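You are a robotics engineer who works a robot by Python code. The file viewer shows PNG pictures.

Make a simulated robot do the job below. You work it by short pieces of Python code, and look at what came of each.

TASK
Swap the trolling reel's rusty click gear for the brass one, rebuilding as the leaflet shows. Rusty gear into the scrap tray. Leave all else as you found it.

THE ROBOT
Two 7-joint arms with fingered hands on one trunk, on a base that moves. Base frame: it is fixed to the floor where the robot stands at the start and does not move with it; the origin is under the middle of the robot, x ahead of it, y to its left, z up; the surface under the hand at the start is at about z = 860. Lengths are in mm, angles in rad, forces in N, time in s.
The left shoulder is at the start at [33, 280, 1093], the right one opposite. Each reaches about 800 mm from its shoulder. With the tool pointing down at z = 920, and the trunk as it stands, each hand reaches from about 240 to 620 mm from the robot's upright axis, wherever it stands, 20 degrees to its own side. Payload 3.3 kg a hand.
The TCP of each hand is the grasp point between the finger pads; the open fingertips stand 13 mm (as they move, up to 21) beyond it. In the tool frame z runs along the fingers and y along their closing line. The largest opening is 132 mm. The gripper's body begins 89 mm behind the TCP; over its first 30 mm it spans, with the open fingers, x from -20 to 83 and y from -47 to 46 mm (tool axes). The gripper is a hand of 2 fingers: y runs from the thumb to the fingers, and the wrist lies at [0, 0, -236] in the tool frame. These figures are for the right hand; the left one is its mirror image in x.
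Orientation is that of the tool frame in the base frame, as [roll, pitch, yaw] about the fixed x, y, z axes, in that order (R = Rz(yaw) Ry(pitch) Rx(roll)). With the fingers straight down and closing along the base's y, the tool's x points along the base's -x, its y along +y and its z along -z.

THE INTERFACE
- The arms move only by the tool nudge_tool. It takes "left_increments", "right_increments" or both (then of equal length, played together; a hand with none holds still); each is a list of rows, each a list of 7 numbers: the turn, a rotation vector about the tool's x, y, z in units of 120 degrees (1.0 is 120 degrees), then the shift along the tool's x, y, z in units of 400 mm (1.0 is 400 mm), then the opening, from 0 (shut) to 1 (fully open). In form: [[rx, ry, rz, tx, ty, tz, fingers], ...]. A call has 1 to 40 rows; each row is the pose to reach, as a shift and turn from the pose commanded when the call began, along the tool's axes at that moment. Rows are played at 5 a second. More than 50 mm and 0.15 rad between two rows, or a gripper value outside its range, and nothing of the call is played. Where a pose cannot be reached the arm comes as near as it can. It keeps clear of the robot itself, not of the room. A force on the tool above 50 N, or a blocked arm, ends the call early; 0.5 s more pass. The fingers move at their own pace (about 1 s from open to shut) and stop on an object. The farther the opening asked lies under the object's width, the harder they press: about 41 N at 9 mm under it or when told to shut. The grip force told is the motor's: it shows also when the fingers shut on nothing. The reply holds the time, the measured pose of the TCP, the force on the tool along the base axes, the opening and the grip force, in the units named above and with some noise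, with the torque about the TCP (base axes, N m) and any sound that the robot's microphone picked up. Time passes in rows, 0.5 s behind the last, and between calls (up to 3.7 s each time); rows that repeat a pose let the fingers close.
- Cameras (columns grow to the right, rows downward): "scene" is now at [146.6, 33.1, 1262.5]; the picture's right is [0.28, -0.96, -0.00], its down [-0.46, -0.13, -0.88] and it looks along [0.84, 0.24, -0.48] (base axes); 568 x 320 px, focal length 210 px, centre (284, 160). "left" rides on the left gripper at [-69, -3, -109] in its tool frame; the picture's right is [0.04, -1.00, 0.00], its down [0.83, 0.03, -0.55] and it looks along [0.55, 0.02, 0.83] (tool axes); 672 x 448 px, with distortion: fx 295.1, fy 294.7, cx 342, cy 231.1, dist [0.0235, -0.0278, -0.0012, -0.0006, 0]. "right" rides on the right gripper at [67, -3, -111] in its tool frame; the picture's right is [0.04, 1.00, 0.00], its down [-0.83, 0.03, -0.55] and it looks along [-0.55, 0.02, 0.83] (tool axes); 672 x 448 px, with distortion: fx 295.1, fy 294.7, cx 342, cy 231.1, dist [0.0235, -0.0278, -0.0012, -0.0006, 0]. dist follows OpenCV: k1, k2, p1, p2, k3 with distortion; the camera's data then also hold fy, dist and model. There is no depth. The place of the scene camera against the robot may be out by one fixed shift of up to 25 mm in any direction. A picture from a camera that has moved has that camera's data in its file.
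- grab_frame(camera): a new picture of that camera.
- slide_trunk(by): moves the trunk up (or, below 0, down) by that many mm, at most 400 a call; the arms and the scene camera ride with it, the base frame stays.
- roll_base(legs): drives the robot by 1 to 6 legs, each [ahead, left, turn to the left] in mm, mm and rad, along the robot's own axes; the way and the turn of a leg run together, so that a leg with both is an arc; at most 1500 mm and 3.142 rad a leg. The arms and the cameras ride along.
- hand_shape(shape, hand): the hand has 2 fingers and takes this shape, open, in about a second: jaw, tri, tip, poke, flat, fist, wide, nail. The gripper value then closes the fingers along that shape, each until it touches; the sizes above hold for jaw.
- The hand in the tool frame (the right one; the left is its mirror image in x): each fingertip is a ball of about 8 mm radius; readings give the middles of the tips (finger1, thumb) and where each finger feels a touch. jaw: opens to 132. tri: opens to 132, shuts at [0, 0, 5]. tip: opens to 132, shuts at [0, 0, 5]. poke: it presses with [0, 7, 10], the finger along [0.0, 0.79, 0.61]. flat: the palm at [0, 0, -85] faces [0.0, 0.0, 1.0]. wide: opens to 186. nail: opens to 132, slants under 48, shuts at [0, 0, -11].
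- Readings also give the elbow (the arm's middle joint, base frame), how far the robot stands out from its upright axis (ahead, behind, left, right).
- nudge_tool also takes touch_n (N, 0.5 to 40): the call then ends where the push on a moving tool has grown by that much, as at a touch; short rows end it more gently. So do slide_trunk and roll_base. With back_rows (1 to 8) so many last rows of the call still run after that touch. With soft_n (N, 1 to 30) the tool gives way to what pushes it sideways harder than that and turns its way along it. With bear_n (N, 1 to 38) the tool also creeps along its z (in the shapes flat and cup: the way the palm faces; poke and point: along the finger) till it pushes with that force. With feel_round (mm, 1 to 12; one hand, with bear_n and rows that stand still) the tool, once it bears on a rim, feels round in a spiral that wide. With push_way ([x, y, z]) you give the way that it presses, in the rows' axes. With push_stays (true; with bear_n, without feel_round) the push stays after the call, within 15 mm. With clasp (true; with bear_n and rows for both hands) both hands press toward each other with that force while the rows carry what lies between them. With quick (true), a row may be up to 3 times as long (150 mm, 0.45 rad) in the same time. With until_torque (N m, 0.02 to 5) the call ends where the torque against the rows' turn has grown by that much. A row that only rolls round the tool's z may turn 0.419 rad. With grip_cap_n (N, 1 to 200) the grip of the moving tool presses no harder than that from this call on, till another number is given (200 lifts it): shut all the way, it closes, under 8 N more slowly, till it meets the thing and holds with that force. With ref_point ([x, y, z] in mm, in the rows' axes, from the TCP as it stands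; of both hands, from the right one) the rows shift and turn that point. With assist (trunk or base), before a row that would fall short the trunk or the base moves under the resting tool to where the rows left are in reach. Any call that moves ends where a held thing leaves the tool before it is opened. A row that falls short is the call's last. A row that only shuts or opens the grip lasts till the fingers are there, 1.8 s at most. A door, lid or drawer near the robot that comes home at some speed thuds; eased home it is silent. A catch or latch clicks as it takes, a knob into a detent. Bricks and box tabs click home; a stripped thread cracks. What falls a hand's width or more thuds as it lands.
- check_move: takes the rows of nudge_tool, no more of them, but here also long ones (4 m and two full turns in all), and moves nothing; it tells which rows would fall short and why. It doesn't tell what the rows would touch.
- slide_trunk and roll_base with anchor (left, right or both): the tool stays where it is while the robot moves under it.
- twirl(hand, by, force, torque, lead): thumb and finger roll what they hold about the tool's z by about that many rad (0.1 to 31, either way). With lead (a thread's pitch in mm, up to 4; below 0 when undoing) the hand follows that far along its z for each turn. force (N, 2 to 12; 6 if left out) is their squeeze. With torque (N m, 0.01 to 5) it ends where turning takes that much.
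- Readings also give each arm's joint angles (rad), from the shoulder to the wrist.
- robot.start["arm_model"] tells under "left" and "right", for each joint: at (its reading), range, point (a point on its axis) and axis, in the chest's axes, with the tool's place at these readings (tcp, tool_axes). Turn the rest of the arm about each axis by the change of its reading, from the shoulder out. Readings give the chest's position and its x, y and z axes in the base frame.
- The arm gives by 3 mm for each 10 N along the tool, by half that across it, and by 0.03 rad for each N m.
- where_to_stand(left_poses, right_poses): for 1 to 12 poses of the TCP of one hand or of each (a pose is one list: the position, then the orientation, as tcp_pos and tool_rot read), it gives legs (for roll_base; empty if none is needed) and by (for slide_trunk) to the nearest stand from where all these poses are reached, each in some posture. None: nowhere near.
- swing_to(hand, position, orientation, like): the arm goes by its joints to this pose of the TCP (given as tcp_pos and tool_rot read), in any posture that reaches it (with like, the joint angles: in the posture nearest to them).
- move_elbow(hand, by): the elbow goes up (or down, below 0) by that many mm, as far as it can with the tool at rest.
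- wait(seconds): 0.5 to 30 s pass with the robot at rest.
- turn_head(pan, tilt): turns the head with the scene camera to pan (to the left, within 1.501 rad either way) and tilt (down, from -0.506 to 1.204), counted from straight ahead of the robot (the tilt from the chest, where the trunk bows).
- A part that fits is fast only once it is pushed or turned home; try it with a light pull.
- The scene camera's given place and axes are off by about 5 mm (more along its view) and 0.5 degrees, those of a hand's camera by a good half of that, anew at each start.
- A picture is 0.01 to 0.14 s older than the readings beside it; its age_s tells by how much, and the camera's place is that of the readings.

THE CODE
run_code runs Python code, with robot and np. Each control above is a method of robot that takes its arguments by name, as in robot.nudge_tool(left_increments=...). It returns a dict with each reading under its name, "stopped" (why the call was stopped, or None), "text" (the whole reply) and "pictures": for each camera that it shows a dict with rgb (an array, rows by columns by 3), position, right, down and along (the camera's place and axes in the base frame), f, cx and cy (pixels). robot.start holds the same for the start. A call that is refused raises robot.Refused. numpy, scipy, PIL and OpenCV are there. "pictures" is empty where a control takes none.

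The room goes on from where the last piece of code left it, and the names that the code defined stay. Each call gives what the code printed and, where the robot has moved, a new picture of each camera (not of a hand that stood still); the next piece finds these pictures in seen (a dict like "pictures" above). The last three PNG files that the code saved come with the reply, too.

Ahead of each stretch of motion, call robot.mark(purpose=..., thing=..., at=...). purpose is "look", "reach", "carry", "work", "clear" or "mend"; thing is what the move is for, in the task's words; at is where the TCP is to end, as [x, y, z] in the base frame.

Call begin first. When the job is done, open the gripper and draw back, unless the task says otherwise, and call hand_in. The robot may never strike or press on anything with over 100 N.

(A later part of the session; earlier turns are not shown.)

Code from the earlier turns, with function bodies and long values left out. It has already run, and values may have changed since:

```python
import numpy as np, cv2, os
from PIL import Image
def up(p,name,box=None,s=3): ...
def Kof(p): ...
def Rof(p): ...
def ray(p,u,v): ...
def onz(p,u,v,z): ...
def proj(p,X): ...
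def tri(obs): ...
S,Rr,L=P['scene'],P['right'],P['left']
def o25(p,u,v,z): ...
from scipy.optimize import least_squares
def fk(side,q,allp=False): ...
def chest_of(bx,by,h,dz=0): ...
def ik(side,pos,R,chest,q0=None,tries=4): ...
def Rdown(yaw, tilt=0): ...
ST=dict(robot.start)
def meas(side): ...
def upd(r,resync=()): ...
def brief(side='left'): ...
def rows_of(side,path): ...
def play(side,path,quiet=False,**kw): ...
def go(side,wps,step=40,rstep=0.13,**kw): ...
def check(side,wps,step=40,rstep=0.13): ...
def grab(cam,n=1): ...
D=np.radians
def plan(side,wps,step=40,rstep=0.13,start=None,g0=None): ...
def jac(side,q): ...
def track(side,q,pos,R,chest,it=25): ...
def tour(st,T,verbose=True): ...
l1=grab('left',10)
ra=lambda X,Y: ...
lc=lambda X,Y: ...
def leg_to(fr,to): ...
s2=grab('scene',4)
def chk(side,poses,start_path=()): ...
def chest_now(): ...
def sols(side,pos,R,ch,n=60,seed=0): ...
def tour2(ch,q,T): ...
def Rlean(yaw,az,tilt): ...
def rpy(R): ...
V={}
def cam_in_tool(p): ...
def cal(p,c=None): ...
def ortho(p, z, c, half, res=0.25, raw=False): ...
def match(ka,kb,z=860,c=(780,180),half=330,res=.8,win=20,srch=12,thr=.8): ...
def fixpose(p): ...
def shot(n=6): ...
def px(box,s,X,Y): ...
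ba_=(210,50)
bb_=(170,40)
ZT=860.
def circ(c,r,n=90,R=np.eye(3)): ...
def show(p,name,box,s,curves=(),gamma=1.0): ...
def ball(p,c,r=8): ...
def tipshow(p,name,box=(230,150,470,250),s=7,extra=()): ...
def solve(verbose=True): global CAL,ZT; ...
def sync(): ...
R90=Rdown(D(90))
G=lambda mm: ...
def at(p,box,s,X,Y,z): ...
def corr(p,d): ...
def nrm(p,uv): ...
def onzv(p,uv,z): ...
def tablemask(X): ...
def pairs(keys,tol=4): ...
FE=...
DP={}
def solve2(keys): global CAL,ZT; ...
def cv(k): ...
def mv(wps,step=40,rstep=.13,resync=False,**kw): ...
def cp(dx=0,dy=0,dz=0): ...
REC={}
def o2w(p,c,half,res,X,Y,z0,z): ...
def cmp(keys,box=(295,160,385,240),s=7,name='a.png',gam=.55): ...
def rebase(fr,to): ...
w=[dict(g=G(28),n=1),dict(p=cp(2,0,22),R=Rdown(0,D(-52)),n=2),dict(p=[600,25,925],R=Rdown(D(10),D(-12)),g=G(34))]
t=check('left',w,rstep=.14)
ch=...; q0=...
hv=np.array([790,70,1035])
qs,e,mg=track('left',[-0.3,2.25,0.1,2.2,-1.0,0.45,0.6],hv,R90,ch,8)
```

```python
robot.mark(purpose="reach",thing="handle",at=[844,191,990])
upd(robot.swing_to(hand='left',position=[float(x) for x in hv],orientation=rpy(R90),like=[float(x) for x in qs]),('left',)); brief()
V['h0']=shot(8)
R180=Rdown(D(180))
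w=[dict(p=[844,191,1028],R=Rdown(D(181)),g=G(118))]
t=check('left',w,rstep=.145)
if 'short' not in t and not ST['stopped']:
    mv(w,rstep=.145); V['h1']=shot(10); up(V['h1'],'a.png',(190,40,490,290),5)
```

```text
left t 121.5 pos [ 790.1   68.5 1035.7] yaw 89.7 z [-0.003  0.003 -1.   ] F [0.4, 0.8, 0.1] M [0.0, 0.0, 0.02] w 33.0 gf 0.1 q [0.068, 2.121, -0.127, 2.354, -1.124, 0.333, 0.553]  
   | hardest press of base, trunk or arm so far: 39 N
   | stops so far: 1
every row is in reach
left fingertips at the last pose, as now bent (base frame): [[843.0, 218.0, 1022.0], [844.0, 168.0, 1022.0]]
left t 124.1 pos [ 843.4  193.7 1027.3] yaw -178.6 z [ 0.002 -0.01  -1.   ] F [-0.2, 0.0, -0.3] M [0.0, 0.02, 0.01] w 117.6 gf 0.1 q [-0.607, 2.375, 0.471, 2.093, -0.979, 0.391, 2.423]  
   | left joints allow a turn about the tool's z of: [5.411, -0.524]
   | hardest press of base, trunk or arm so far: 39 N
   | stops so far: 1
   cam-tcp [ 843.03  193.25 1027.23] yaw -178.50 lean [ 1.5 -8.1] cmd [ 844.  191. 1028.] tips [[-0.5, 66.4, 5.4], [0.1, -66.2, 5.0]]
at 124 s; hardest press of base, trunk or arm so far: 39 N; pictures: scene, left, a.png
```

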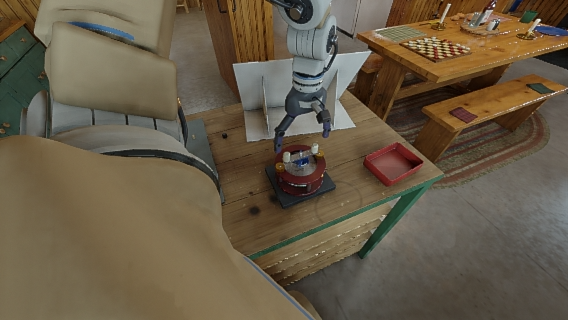

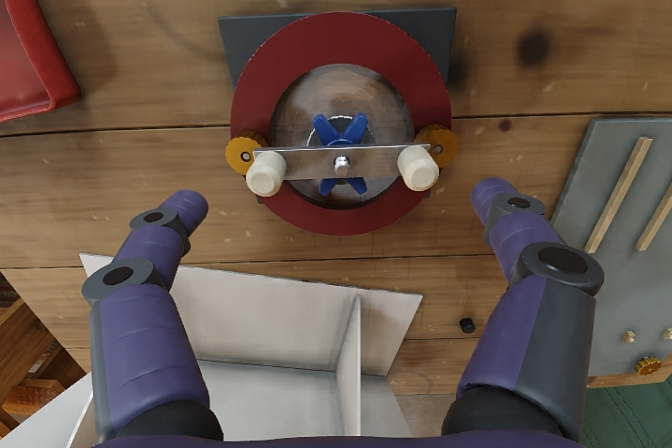

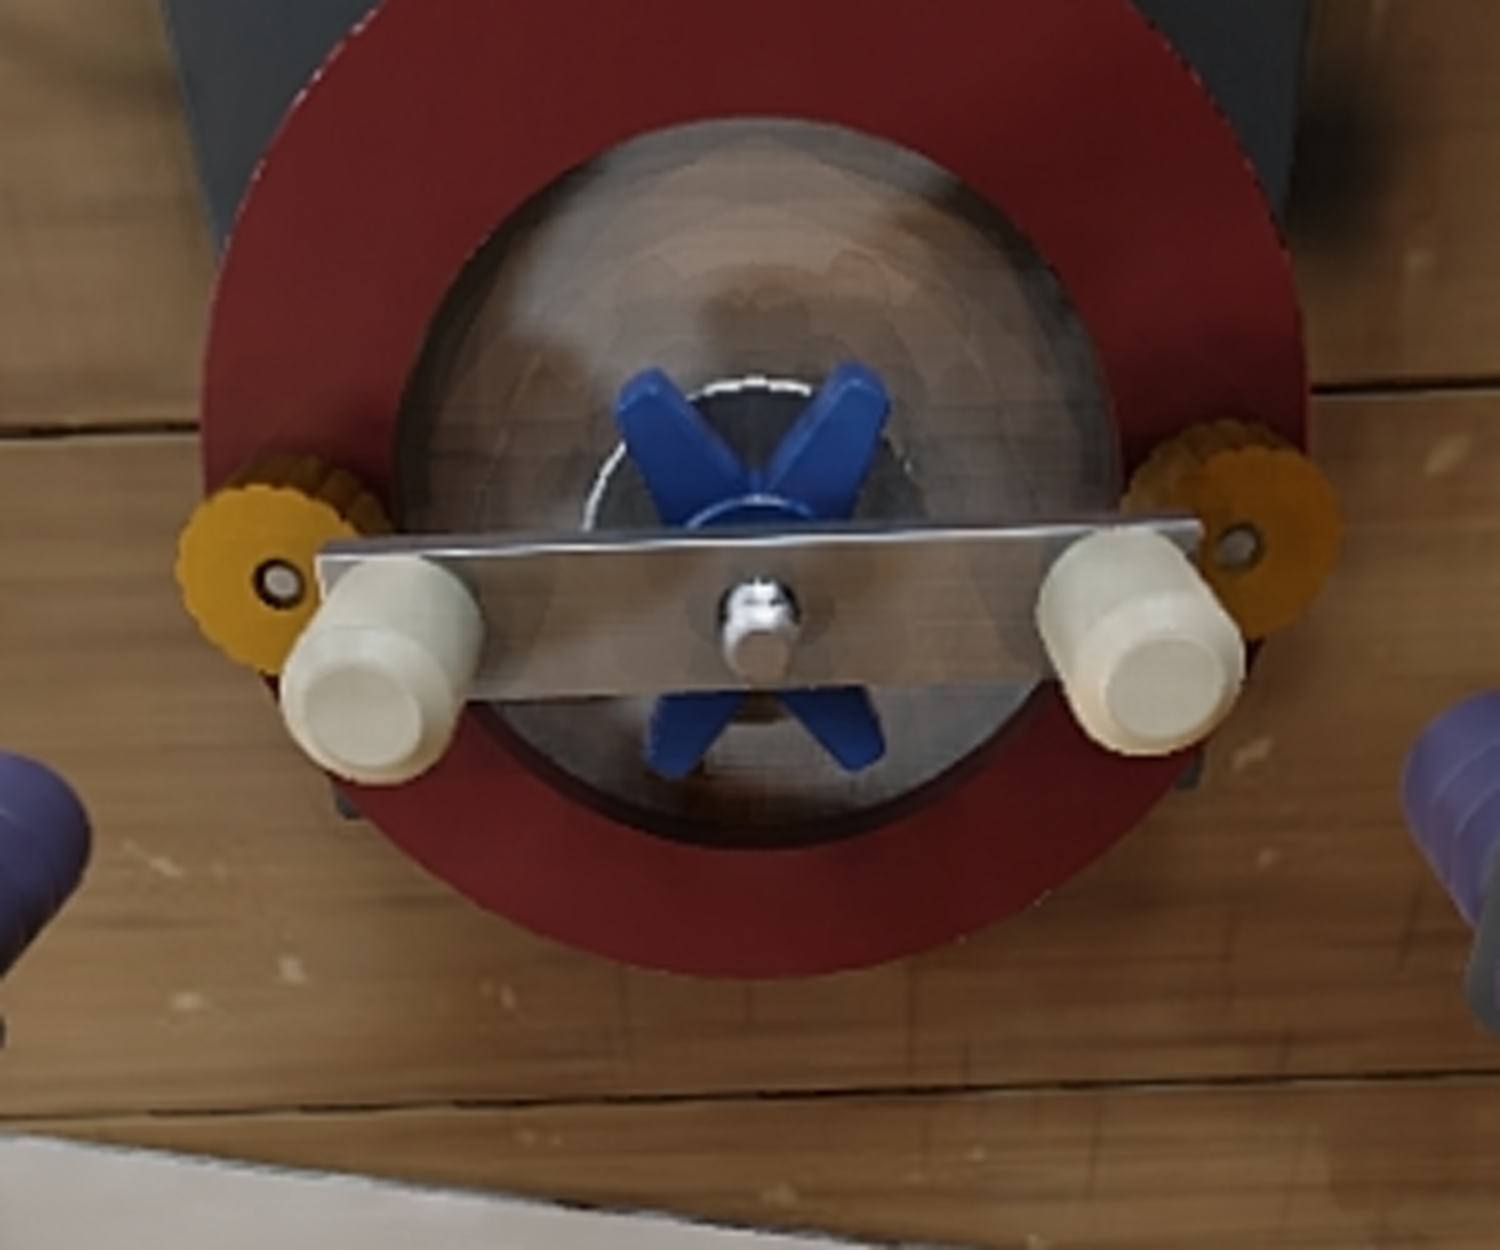

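```python
from scipy.ndimage import map_coordinates, gaussian_filter
def fingermask(p):
    im=p['rgb'].astype(int); R_,G_,B_=im[...,0],im[...,1],im[...,2]
    m=(B_>G_+3)&(R_>G_-6)&(B_>R_-8)&(B_<G_+75)&(R_<G_+30)
    return cv2.dilate(cv2.morphologyEx(m.astype(np.uint8),cv2.MORPH_OPEN,np.ones((5,5),np.uint8)),np.ones((7,7),np.uint8))>0
def edges(p,c,r,srch=3.,n=120,arc=None,thr=4,R=np.eye(3),sign=0,fm=True):
    # subpixel edge points near the projection of a circle
    a=np.linspace(0,2*np.pi,n,endpoint=False) if arc is None else np.concatenate([np.radians(np.arange(x,y,360/n)) for x,y in arc])
    e=np.stack([np.cos(a),np.sin(a),0*a],1)@R.T; t=np.stack([-np.sin(a),np.cos(a),0*a],1)@R.T
    P0=proj(p,np.array(c)+r*e); T=proj(p,np.array(c)+r*e+.1*t)-P0; T/=np.linalg.norm(T,axis=1)[:,None]; N=np.c_[T[:,1],-T[:,0]]
    N*=np.sign(np.sum(N*(proj(p,np.array(c)+(r+.1)*e)-P0),1))[:,None]
    im=gaussian_filter(p['rgb'].astype(float),(.6,.6,0)); s=np.arange(-srch-.5,srch+.51,.125); out=[]; M=fingermask(p) if fm else None
    for q,nn in zip(P0,N):
        if not(5<q[0]<666 and 5<q[1]<440) or (fm and M[int(q[1]),int(q[0])]): continue
        pts=q+s[:,None]*nn; pr=np.stack([map_coordinates(im[...,k],[pts[:,1],pts[:,0]],order=1) for k in range(3)],1)
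        d=pr[8:]-pr[:-8]; g=np.linalg.norm(d,axis=1) if sign==0 else sign*d.sum(1)/1.7; i=g.argmax()
        if g[i]<thr or i in(0,len(g)-1): continue
        lo,hi=max(0,i-5),min(len(g),i+6); w=np.clip(g[lo:hi]-.6*g[i],0,None); out.append(q+nn*np.sum(w*s[4:-4][lo:hi])/w.sum())
    return np.array(out).reshape(-1,2)
def cres(p,uv,c,r):
    X=onzv(p,uv,c[2]); return (np.linalg.norm(X[:,:2]-np.array(c[:2]),axis=1)-r)
def cfit(p,c,r,free='xyr',it=3,srch=3.,arc=None,verbose=True,**kw):
    v=dict(x=c[0],y=c[1],z=c[2],r=r)
    for k in range(it):
        uv=edges(p,[v['x'],v['y'],v['z']],v['r'],srch if k==0 else min(srch,1.5),arc=arc,**kw)
        def f(x):
            w=dict(v); w.update(zip(free,x)); return cres(p,uv,[w['x'],w['y'],w['z']],w['r'])
        s=least_squares(f,[v[k] for k in free],loss='cauchy',f_scale=.2); v.update(zip(free,s.x))
    if verbose: print('fit',{k:round(float(x),2) for k,x in v.items()},'n',len(uv),'mad %.2f'%np.median(np.abs(s.fun)))
    return np.array([v['x'],v['y'],v['z']]),v['r'],uv
keys=['a','b2','c','capG','m1','f11','h0','h1']
PR=pairs(keys,5); print({k:len(v[0]) for k,v in PR.items()})
b_=(190,40)
FE={'stud':[('a',px(ba_,5,612,214)),('b2',px(bb_,4,834,141)),('c',px((230,10),5,526,152))],'cap':FE['cap'],'knobN':FE['knobN'],'knobF':FE['knobF']}
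solve2(keys)
for k in['a','b2','c','capG','h1']:
    print(k,end=' '); cfit(cv(k),(843,191.5,941),72.5,srch=5)
```

```text
{('a', 'b2'): 16, ('a', 'c'): 14, ('a', 'capG'): 13, ('a', 'm1'): 14, ('a', 'f11'): 10, ('a', 'h0'): 13, ('a', 'h1'): 5, ('b2', 'c'): 8, ('b2', 'capG'): 8, ('b2', 'm1'): 20, ('b2', 'f11'): 13, ('b2', 'h0'): 19, ('b2', 'h1'): 11, ('c', 'capG'): 17, ('c', 'm1'): 12, ('c', 'f11'): 5, ('c', 'h0'): 9, ('c', 'h1'): 5, ('capG', 'm1'): 13, ('capG', 'f11'): 5, ('capG', 'h0'): 9, ('capG', 'h1'): 5, ('m1', 'f11'): 28, ('m1', 'h0'): 41, ('m1', 'h1'): 24, ('f11', 'h0'): 20, ('f11', 'h1'): 22, ('h0', 'h1'): 22}
cal [  6.799  -1.627  -1.743  -5.8     2.081   1.675 860.147   8.139] 
sd [0.3   0.286 0.579 1.033 1.705 2.129 0.945 0.179] rms [0.56, 0.64, 0.48]
a [-0.2  -0.44 -0.5  -0.14 -0.22 -1.84] tcp [ 837.91  150.02 1130.15]
b2 [ 0.36  0.61 -0.2   0.76  0.65  0.58] tcp [ 838.31  178.65 1046.56]
c [ 0.71 -1.13  0.19  2.08 -1.49 -0.33] tcp [845.08 190.57 998.45]
capG [-0.03  0.17 -0.56 -0.12  0.27  0.36] tcp [842.34 188.85 990.71]
m1 [ 0.39 -0.47  0.58 -0.81  1.57  0.67] tcp [733.22  44.82 990.43]
f11 [-0.83 -0.1  -0.01 -0.03  2.2   0.31] tcp [ 754.88  202.67 1071.63]
h0 [-0.77  0.84  0.83  0.96  0.06 -0.07] tcp [ 789.76   70.07 1035.42]
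h1 [ 0.15  0.32 -0.07  0.17 -0.34 -0.15] tcp [ 843.18  193.57 1027.16]
stud [843.913 131.453 956.046] [0.05 0.1  0.09]
cap [842.841 192.111 991.061] [0.06 0.11 0.03 0.05]
knobN [843.495 150.209 996.647] [0.15 0.05 0.19]
knobF [842.128 232.228 997.747] [0.39 0.24 0.15]
a fit {'x': 842.95, 'y': 192.55, 'z': 941.0, 'r': 72.34} n 103 mad 0.16
b2 fit {'x': 842.56, 'y': 192.34, 'z': 941.0, 'r': 72.66} n 97 mad 0.18
c fit {'x': 842.95, 'y': 192.49, 'z': 941.0, 'r': 72.96} n 94 mad 0.11
capG fit {'x': 843.01, 'y': 192.54, 'z': 941.0, 'r': 73.03} n 91 mad 0.12
h1 fit {'x': 841.96, 'y': 191.23, 'z': 941.0, 'r': 72.74} n 106 mad 0.20
at 124 s; hardest press of base, trunk or arm so far: 39 N; pictures: none, as the robot has not moved
```

```python
def jfit(views,c,r,srch=3.,arcs={},it=3,**kw):
    x=np.r_[c,r].astype(float)
    for k in range(it):
        E=[(p,edges(p,x[:3],x[3],srch if k==0 else 1.5,arc=arcs.get(nm),**kw)) for nm,p in views.items()]
        s=least_squares(lambda x:np.concatenate([cres(p,uv,x[:3],x[3]) for p,uv in E if len(uv)]),x,loss='cauchy',f_scale=.2); x=s.x
    print('jfit',x.round(2),'mad',[round(float(np.median(np.abs(cres(p,uv,x[:3],x[3])))),2) for p,uv in E if len(uv)]); return x
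W={k:cv(k) for k in['a','b2','c','capG','h1','h0']}
ringO=jfit({k:W[k] for k in['a','b2','c','capG','h1']},(842.9,191.7,943),72)
ringI=jfit({k:W[k] for k in['a','b2','c','capG','h1']},(842.9,191.7,943),46,srch=5,arcs={'a':[(190,350)],'c':[(190,350)],'capG':[(190,350)],'b2':[(230,390)],'h1':[(-80,80)]})
nutN=jfit({k:W[k] for k in['a','b2','c','h1']},(843.9,131.4,957),12)
h1=W['h1']
for nm,X,Y,z in[('knobN',1165,685,997),('knobF',362,715,997),('axle',759,657,983),('nutN hole',1238,546,957),('nutF hole',278,583,957)]: print(nm,onz(h1,*px(b_,5,X,Y),z))
up(V['h0'],'a.png',(170,150,400,330),6); up(V['f11'],'b.png',(220,170,400,290),8)
```

```text
jfit [842.92 191.34 944.06  71.63] mad [0.21, 0.19, 0.11, 0.12, 0.23]
jfit [842.83 191.46 943.28  47.87] mad [0.15, 0.16, 0.16, 0.16, 0.14]
jfit [843.93 131.5  957.01  12.44] mad [0.2, 0.16, 0.12, 0.17]
knobN [843.577 149.914 997.   ]
knobF [841.956 232.452 997.   ]
axle [841.768 191.429 983.   ]
nutN hole [844.41  131.518 957.   ]
nutF hole [842.023 251.454 957.   ]
at 124 s; hardest press of base, trunk or arm so far: 39 N; pictures: a.png, b.png
```

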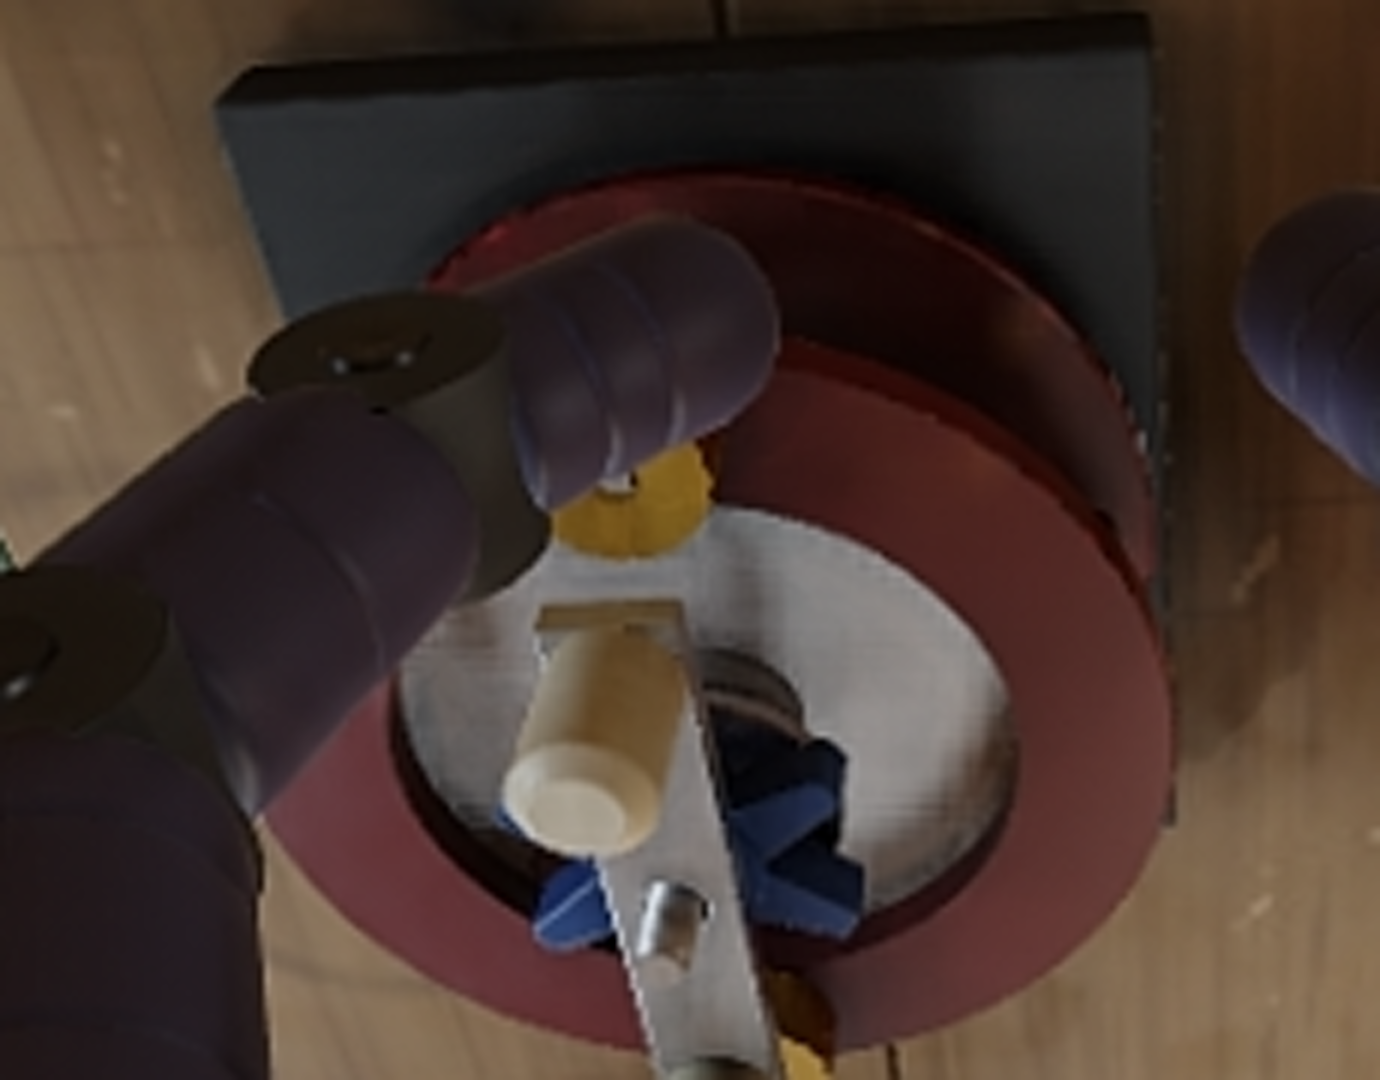

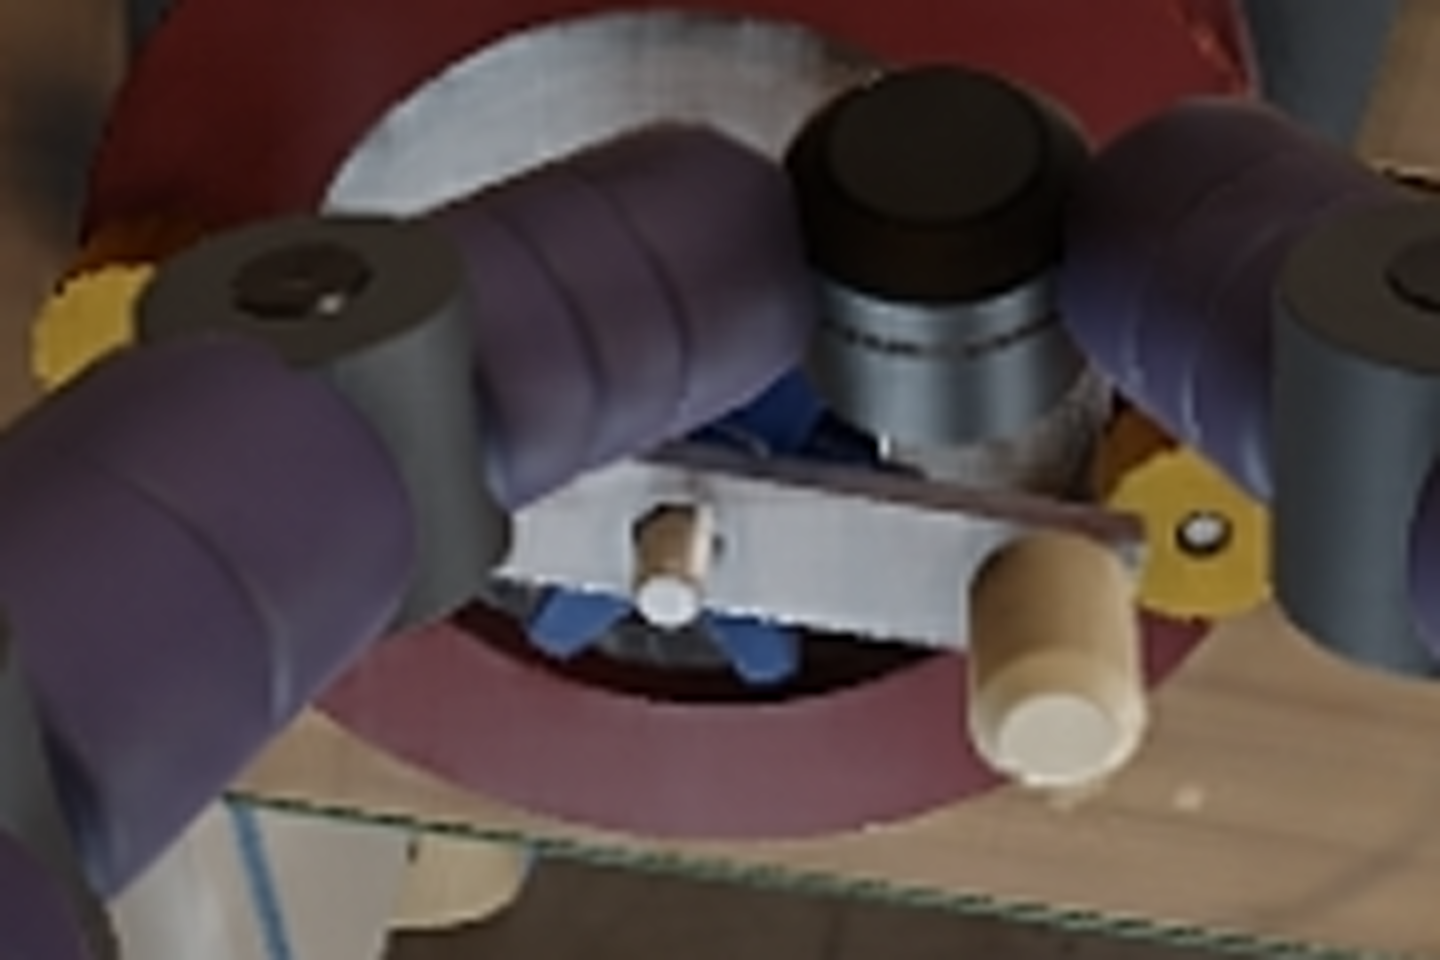

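```python
AX=np.array([842.9,191.4]); REFS=['a','m1','h0','h1','f11','capG','b2']
RC={}
def prep(I):
    g=cv2.cvtColor(I,cv2.COLOR_RGB2GRAY).astype(np.float32); return cv2.GaussianBlur(g,(0,0),1)-cv2.GaussianBlur(g,(0,0),8)
OC=(800,170);OH=300;OR=.6
def refdata(k):
    if k not in RC:
        p=cv(k); A,U,Vv=ortho(p,ZT,OC,OH,OR,True); a=prep(A); fmk=cv2.remap(FM.astype(np.uint8),U,Vv,cv2.INTER_NEAREST)
        m=cv2.erode(((U>8)&(U<664)&(Vv>8)&(Vv<420)).astype(np.uint8),np.ones((37,37),np.uint8)); m[:30]=0;m[-30:]=0;m[:,:30]=0;m[:,-30:]=0
        pts=cv2.goodFeaturesToTrack(np.clip(a,-12,12),500,.02,14,mask=m,blockSize=9)[:,0].astype(int)
        RC[k]=(a,[(x,y) for x,y in pts if tablemask([OC[0]-OH+(y+.5)*OR,OC[1]-OH+(x+.5)*OR])])
    return RC[k]
FM=np.zeros((448,672),bool)
def locate(k,win=18,srch=9,verbose=True):
    DP.pop(k,None); p=cv(k); B,U,Vv=ortho(p,ZT,OC,OH,OR,True); b=prep(B); ok=cv2.erode(((U>4)&(U<668)&(Vv>4)&(Vv<430)).astype(np.uint8),np.ones((2*win+7,)*2,np.uint8)); Xs=[];us=[]
    w=lambda x,y:[OC[0]-OH+(y+.5)*OR,OC[1]-OH+(x+.5)*OR,ZT]
    for kr in REFS:
        if kr==k: continue
        a,pts=refdata(kr)
        for x,y in pts:
            if not ok[y,x]: continue
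            Rm=cv2.matchTemplate(b[y-win-srch:y+win+srch+1,x-win-srch:x+win+srch+1],a[y-win:y+win+1,x-win:x+win+1],cv2.TM_CCOEFF_NORMED); j,i=np.unravel_index(Rm.argmax(),Rm.shape)
            if Rm[j,i]<.75 or not(0<i<2*srch and 0<j<2*srch): continue
            hxy=(Rm[j+1,i+1]+Rm[j-1,i-1]-Rm[j+1,i-1]-Rm[j-1,i+1])/4; H=np.array([[Rm[j,i+1]+Rm[j,i-1]-2*Rm[j,i],hxy],[hxy,Rm[j+1,i]+Rm[j-1,i]-2*Rm[j,i]]])
            if np.linalg.eigvalsh(-H)[0]<.012: continue
            d=-np.linalg.solve(H,[(Rm[j,i+1]-Rm[j,i-1])/2,(Rm[j+1,i]-Rm[j-1,i])/2])
            if np.abs(d).max()>1: continue
            Xs.append(w(x,y)); us.append(proj(p,w(x+i-srch+d[0],y+j-srch+d[1]))[0])
    if len(Xs)<5: print('locate: too few',len(Xs)); return corr(V[k],np.zeros(6))
    Xs=np.array(Xs);us=np.array(us)
    s=least_squares(lambda d:np.r_[((proj(cal(corr(V[k],d)),Xs)-us)/.5).ravel(),d/[1,1,.8,2,2,2]],np.zeros(6),loss='soft_l1'); DP[k]=s.x
    q=corr(V[k],s.x); sd=np.sqrt(np.diag(np.linalg.inv(s.jac.T@s.jac)))
    if verbose: print('loc',k,'n',len(Xs),'tcp',q['tcp'].round(2),'yaw %.2f'%(np.degrees(np.arctan2(q['R'][1,0],q['R'][0,0]))%360),'lean',(q['R'][:2,2]*1000).round(1),'d',s.x.round(1),'sd',sd[:3].round(2),'res %.2f'%np.median(np.abs(s.fun)))
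    return q
def look(k,n=8,loc=True):
    V[k]=shot(n); DP.pop(k,None)
    if loc: locate(k)
    return cv(k)
locate('h1')
Rh=Rdown(D(181.0))
robot.mark(purpose="reach",thing="handle",at=[842.8,191.2,992])
mv([dict(p=[843.3,190,992],R=Rh,g=G(112),n=4),dict(n=1)])
p=look('h2')
kn=[cfit(p,(843.6,149.9,997),5.6,free='xy',thr=2,fm=False),cfit(p,(842,232.4,997),5.6,free='xy',thr=2,fm=False)]
tipshow(corr(V['h2'],DP['h2']),'a.png',(150,120,530,290),4.5,[(k[2],(255,0,0)) for k in kn]);
```

```text
loc h1 n 93 tcp [ 843.17  193.52 1027.15] yaw 181.49 lean [ 1.8 -7.8] d [ 0.1  0.3 -0.1  0.3 -0.4 -0.1] sd [0.18 0.26 0.13] res 0.16
left t 125.2 pos [841.7 191.1 989.9] yaw -178.7 z [ 0.002 -0.008 -1.   ] F [0.3, -0.1, 0.0] M [-0.02, 0.01, 0.03] w 112.0 gf 0.0 q [-0.714, 2.363, 0.454, 2.094, -0.92, 0.284, 2.423]  
   | left joints allow a turn about the tool's z of: [5.411, -0.524]
   | hardest press of base, trunk or arm so far: 39 N
   | stops so far: 1
   cam-tcp [842.5  191.79 990.25] yaw -178.73 lean [ 1.1 -8.4] cmd [843.3 190.  992. ] tips [[-0.5, 63.6, 5.8], [0.0, -63.7, 5.4]]
loc h2 n 97 tcp [842.11 191.53 990.1 ] yaw 181.26 lean [ 1.7 -5.8] d [-0.4 -0.3 -0.2  2.5 -0.6 -0.2] sd [0.13 0.25 0.12] res 0.17
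fit {'x': 843.23, 'y': 150.02, 'z': 997.0, 'r': 5.6} n 83 mad 0.14
fit {'x': 841.78, 'y': 232.2, 'z': 997.0, 'r': 5.6} n 107 mad 0.17
at 125 s; hardest press of base, trunk or arm so far: 39 N; pictures: scene, left, a.png
```

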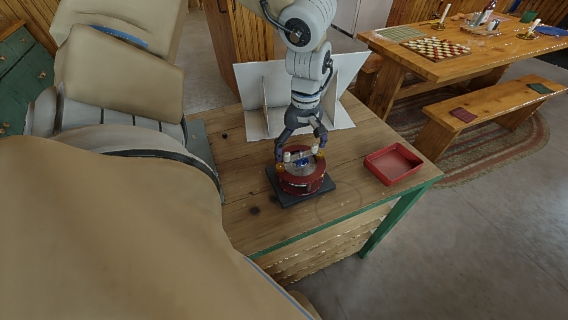

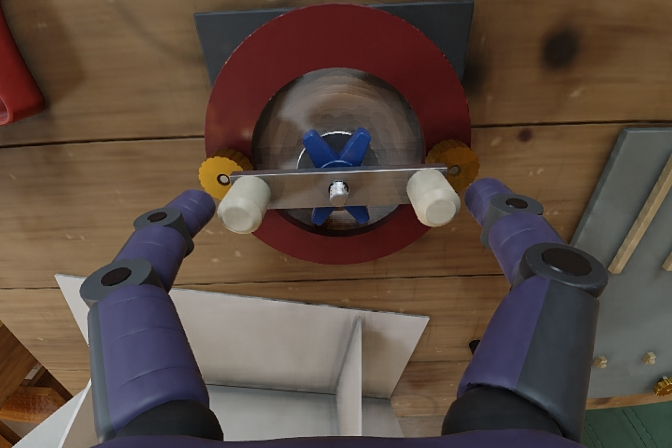

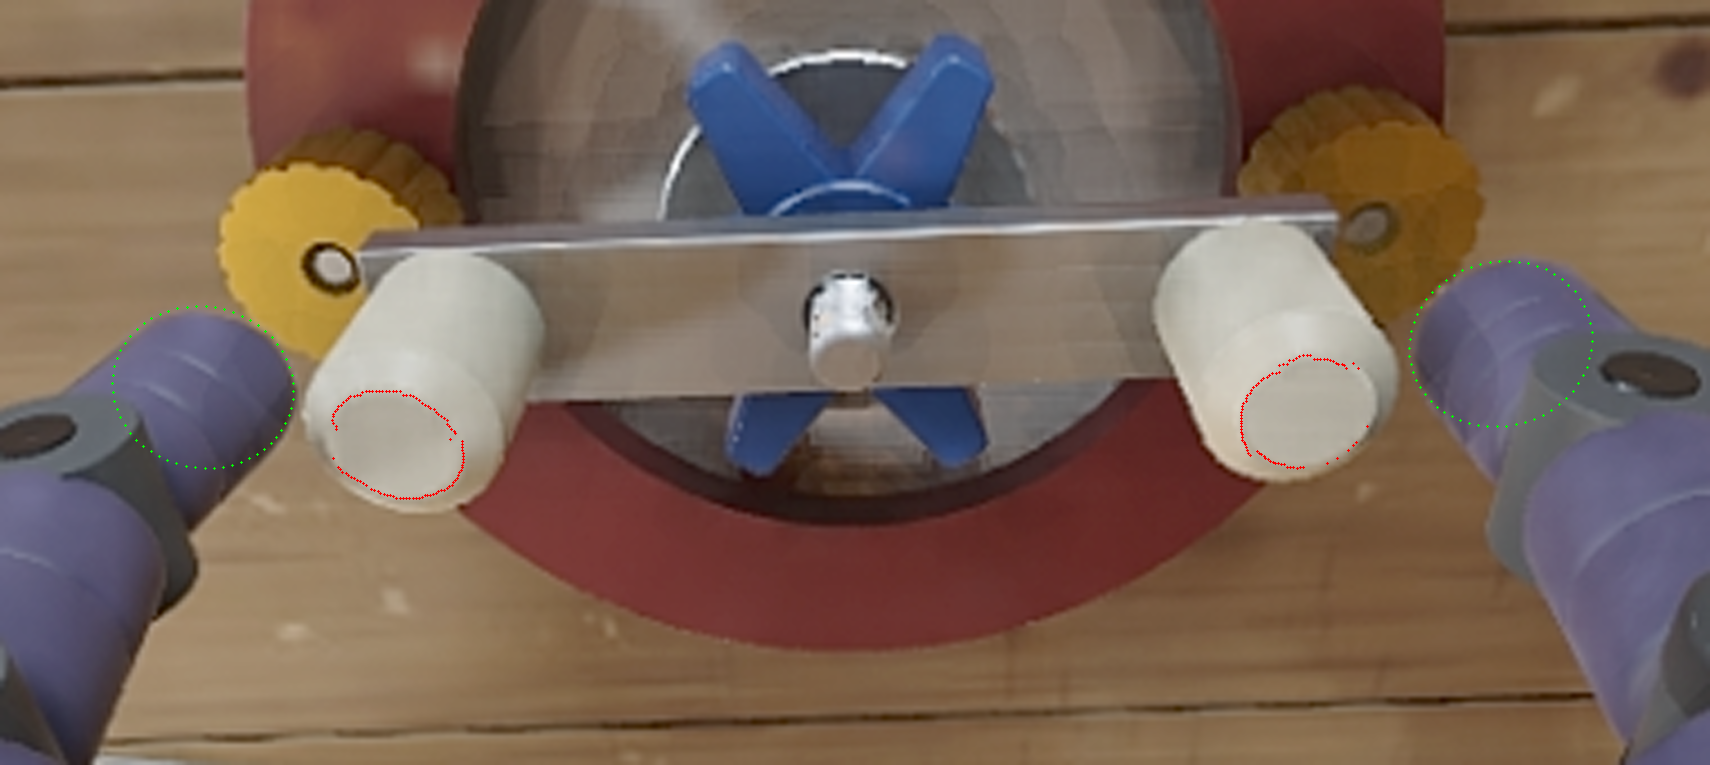

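```python
mv([dict(p=cp(.3,0,.5),g=G(88),n=1),dict(n=1)],grip_cap_n=6)
p=look('hG'); print([l for l in ST['text'].split('\n') if 'touch' in l])
if ST['left_finger_force']>3:
    robot.mark(purpose="carry",thing="handle",at=[842.8,191.2,1020])
    mv([dict(p=cp(dz=18),n=5),dict(p=cp(dz=30),n=1)],touch_n=6)
    p=look('hL')
    Image.fromarray(np.vstack([show(V[k],None,(180,140,500,260),5) for k in('hG','hL')])).save('a.png')
```

```text
left t 126.5 pos [842.9 191.5 992. ] yaw -178.8 z [ 0.002 -0.007 -1.   ] F [-0.2, -0.3, -0.7] M [-0.04, -0.03, 0.01] w 95.9 gf 6.3 q [-0.71, 2.365, 0.456, 2.096, -0.922, 0.286, 2.424]  
   | left joints allow a turn about the tool's z of: [5.411, -0.524]
   | hardest press of base, trunk or arm so far: 39 N
   | stops so far: 1
   cam-tcp [842.8  192.51 991.86] yaw -178.77 lean [ 3.9 -6. ] cmd [843.6 190.  992.5] tips [[-0.3, 56.0, 4.9], [0.2, -56.0, 4.5]]
loc hG n 105 tcp [842.77 191.81 991.56] yaw 181.26 lean [ 2.4 -5.7] d [-0.  -0.7 -0.3  0.2  1.5  0.5] sd [0.14 0.23 0.12] res 0.19
['left_touch: [[-1.7, 49.5, 5.1], [-0.8, -50.2, 4.6]]']
left t 128.4 pos [ 843.3  191.4 1021.3] yaw -178.8 z [ 0.001 -0.007 -1.   ] F [-0.6, -0.1, -1.4] M [0.02, 0.02, -0.01] w 96.5 gf 6.6 q [-0.616, 2.37, 0.466, 2.105, -0.969, 0.37, 2.426]  
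   | left joints allow a turn about the tool's z of: [5.411, -0.524]
   | hardest press of base, trunk or arm so far: 39 N
   | stops so far: 1
   cam-tcp [ 844.35  192.13 1021.92] yaw -178.70 lean [ 1.6 -5. ] cmd [ 843.6  190.  1022.5] tips [[0.3, 56.5, 6.3], [0.2, -56.0, 4.5]]
loc hL n 130 tcp [ 843.87  191.88 1021.9 ] yaw 181.28 lean [ 1.7 -5.4] d [-0.5 -0.2 -0.  -0.4 -0.1 -0.3] sd [0.15 0.25 0.12] res 0.19
at 128 s; hardest press of base, trunk or arm so far: 39 N; pictures: scene, left, a.png
```

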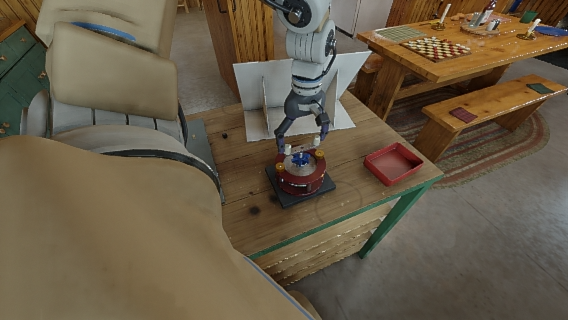

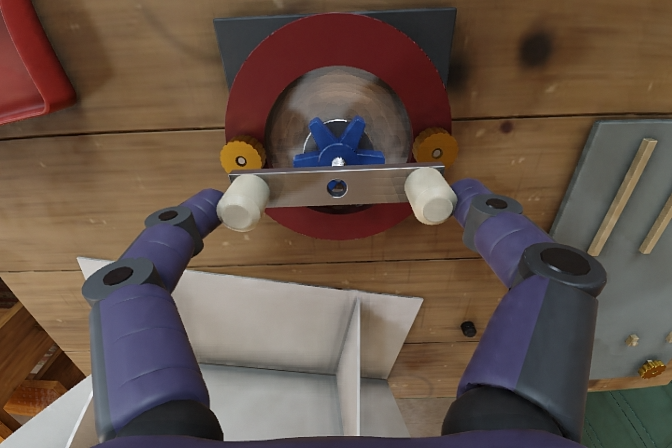

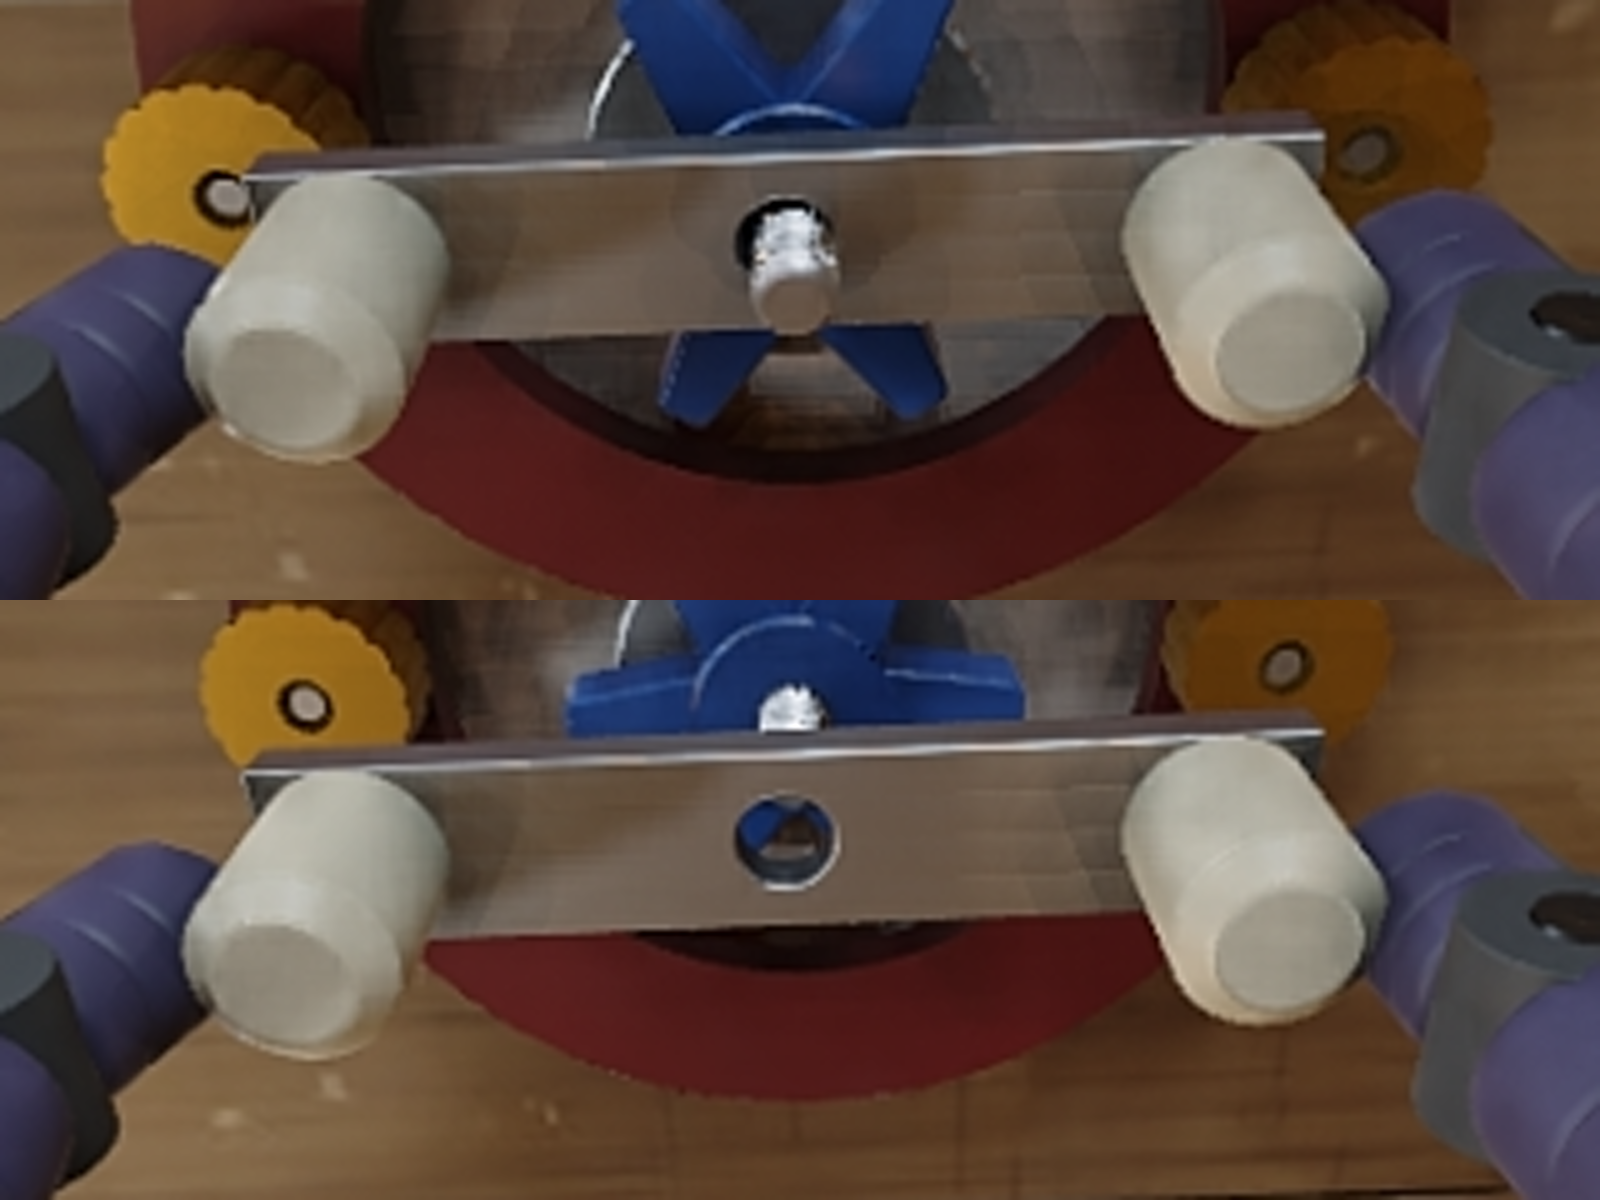

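```python
REC['handle']=dict(tcp=np.array([842.77,191.81,991.56]),yaw=181.2)
robot.mark(purpose="carry",thing="handle",at=[625,-95,888])
w=[dict(p=[805,95,1018]),dict(p=[700,-35,955]),dict(p=[632,-90,915]),dict(p=[625,-95,896],n=2)]
t=check('left',w)
if 'short' not in t:
    mv(w); p=look('hM',loc=False)
    if not ST['stopped']:
        mv([dict(p=[625,-95,882],n=8)],touch_n=2); look('hD',loc=False)
        Image.fromarray(np.vstack([show(V[k],None,(180,140,500,260),5) for k in('hM','hD')])).save('a.png')
```

```text
every row is in reach
left fingertips at the last pose, as now bent (base frame): [[625.0, -39.0, 889.0], [628.0, -151.0, 891.0]]
left t 131.4 pos [626.3 -94.5 894.6] yaw -178.9 z [ 0.003 -0.009 -1.   ] F [0.2, -0.8, 0.2] M [0.0, -0.01, 0.01] w 96.2 gf 6.8 q [0.419, 1.983, -1.316, 1.714, -0.67, 0.264, 1.264]  
   | left joints allow a turn about the tool's z of: [4.887, -1.92]
   | hardest press of base, trunk or arm so far: 39 N
   | stops so far: 1
   cam-tcp [627.81 -93.99 894.86] yaw -178.64 lean [ 4.  -6.3] cmd [625. -95. 896.] tips [[0.3, 56.5, 6.3], [0.2, -56.0, 4.5]]
left t 132.7 pos [627.  -95.9 891.5] yaw -178.9 z [ 0.003 -0.009 -1.   ] F [-0.2, 0.5, -1.0] M [-0.01, 0.02, 0.01] w 96.1 gf 6.0 q [0.419, 1.974, -1.323, 1.71, -0.661, 0.258, 1.264] STOP stopped in row 4 (left hand): the force on the tool changed by as much as was asked; the commanded pose now lies on the row's line, as far along as the tool got
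   | left joints allow a turn about the tool's z of: [4.887, -1.92]
   | hardest press of base, trunk or arm so far: 39 N
   | stops so far: 1
   | stopped in row 4 (left hand): the force on the tool changed by as much as was asked; the commanded pose now lies on the row's line, as far along as the tool got
   cam-tcp [627.04 -94.13 890.62] yaw -178.70 lean [ 1.5 -5.5] cmd [627.  -95.9 891.5] tips [[0.3, 56.5, 6.3], [0.2, -56.0, 4.5]]
at 133 s; hardest press of base, trunk or arm so far: 39 N; pictures: scene, left, a.png
```

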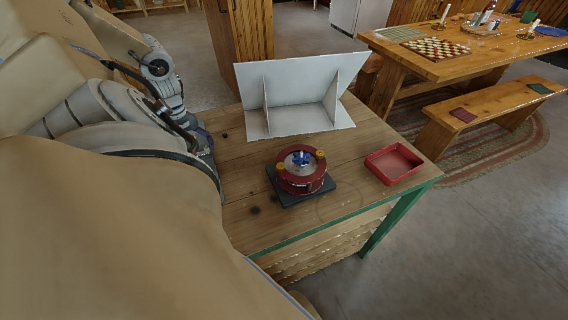

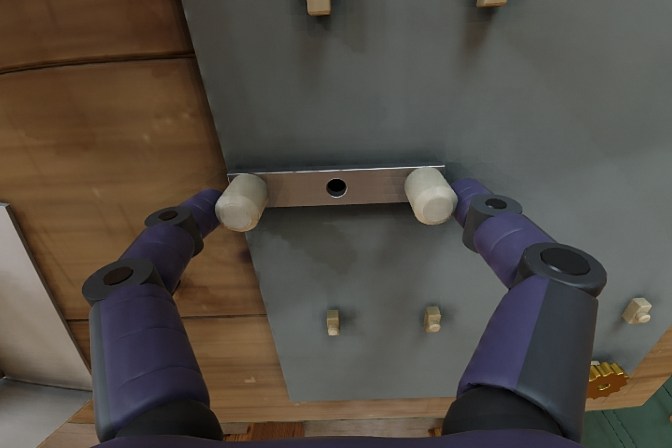

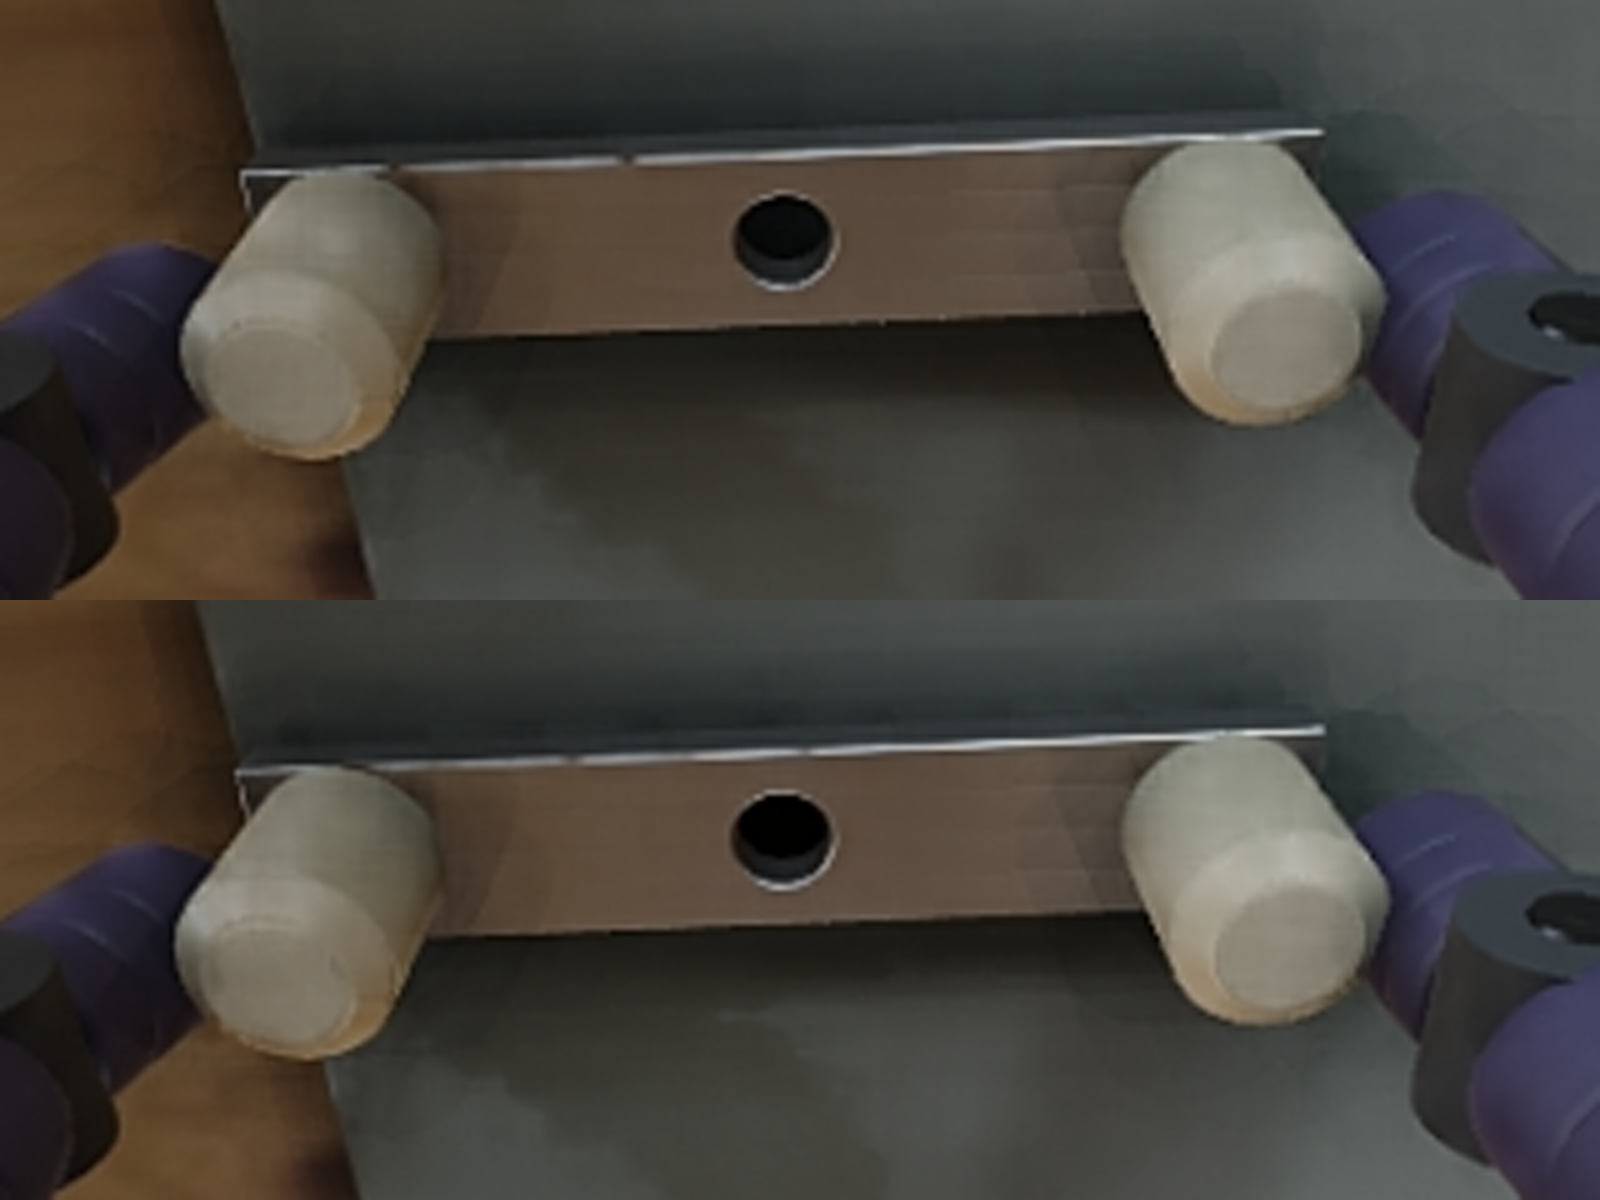

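```python
REC['handle']['park']=np.array([627,-95,891])
robot.mark(purpose="clear",thing="handle",at=[627,-95,925])
mv([dict(g=G(112),n=1),dict(p=cp(dz=36),n=2)],grip_cap_n=6); look('hU',loc=False)
robot.mark(purpose="reach",thing="star",at=[843,191,975])
w=[dict(p=[700,-35,975],R=Rdown(D(165)),g=G(90)),dict(p=[805,95,1018],R=Rdown(D(125)),g=G(65)),dict(p=[843,191,1012],R=Rdown(D(91.2)),g=G(50)),dict(n=1)]
t=check('left',w)
if 'short' not in t:
    mv(w); p=look('s1',10); up(V['s1'],'a.png',(260,90,420,230),9); up(V['hU'],'b.png',None,2.5)
```

```text
left t 134.6 pos [624.9 -93.4 927.5] yaw -178.9 z [ 0.002 -0.009 -1.   ] F [0.0, 0.2, -1.1] M [-0.01, 0.03, 0.01] w 112.6 gf 0.1 q [0.421, 2.063, -1.26, 1.751, -0.724, 0.312, 1.262]  
   | left joints allow a turn about the tool's z of: [4.712, -1.92]
   | hardest press of base, trunk or arm so far: 39 N
   | stops so far: 1
   cam-tcp [625.59 -95.7  927.79] yaw -178.74 lean [ 2.  -6.7] cmd [627.  -95.9 927.5] tips [[0.3, 63.9, 5.3], [-0.1, -64.3, 4.9]]
every row is in reach
left fingertips at the last pose, as now bent (base frame): [[905.0, 194.0, 1008.0], [777.0, 191.0, 1009.0]]
left t 138.1 pos [ 842.3  191.6 1013.3] yaw 91.3 z [-0.003  0.002 -1.   ] F [-0.4, -0.2, 0.9] M [0.02, -0.02, -0.02] w 50.9 gf 0.1 q [-0.613, 2.398, 0.403, 2.115, -0.899, 0.342, 0.867]  
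   | left joints allow a turn about the tool's z of: [3.84, -2.094]
   | hardest press of base, trunk or arm so far: 39 N
   | stops so far: 1
   cam-tcp [ 841.7   191.92 1012.94] yaw 91.33 lean [-4.8  4.5] cmd [ 843.  191. 1012.] tips [[-0.4, 32.4, 4.6], [-0.6, -33.6, 4.9]]
loc s1 n 64 tcp [ 841.97  191.87 1013.26] yaw 91.30 lean [-3.9  4.5] d [ 0.3 -0.   0.3 -0.  -0.9 -0.5] sd [0.33 0.27 0.28] res 0.11
at 138 s; hardest press of base, trunk or arm so far: 39 N; pictures: scene, left, a.png, b.png
```

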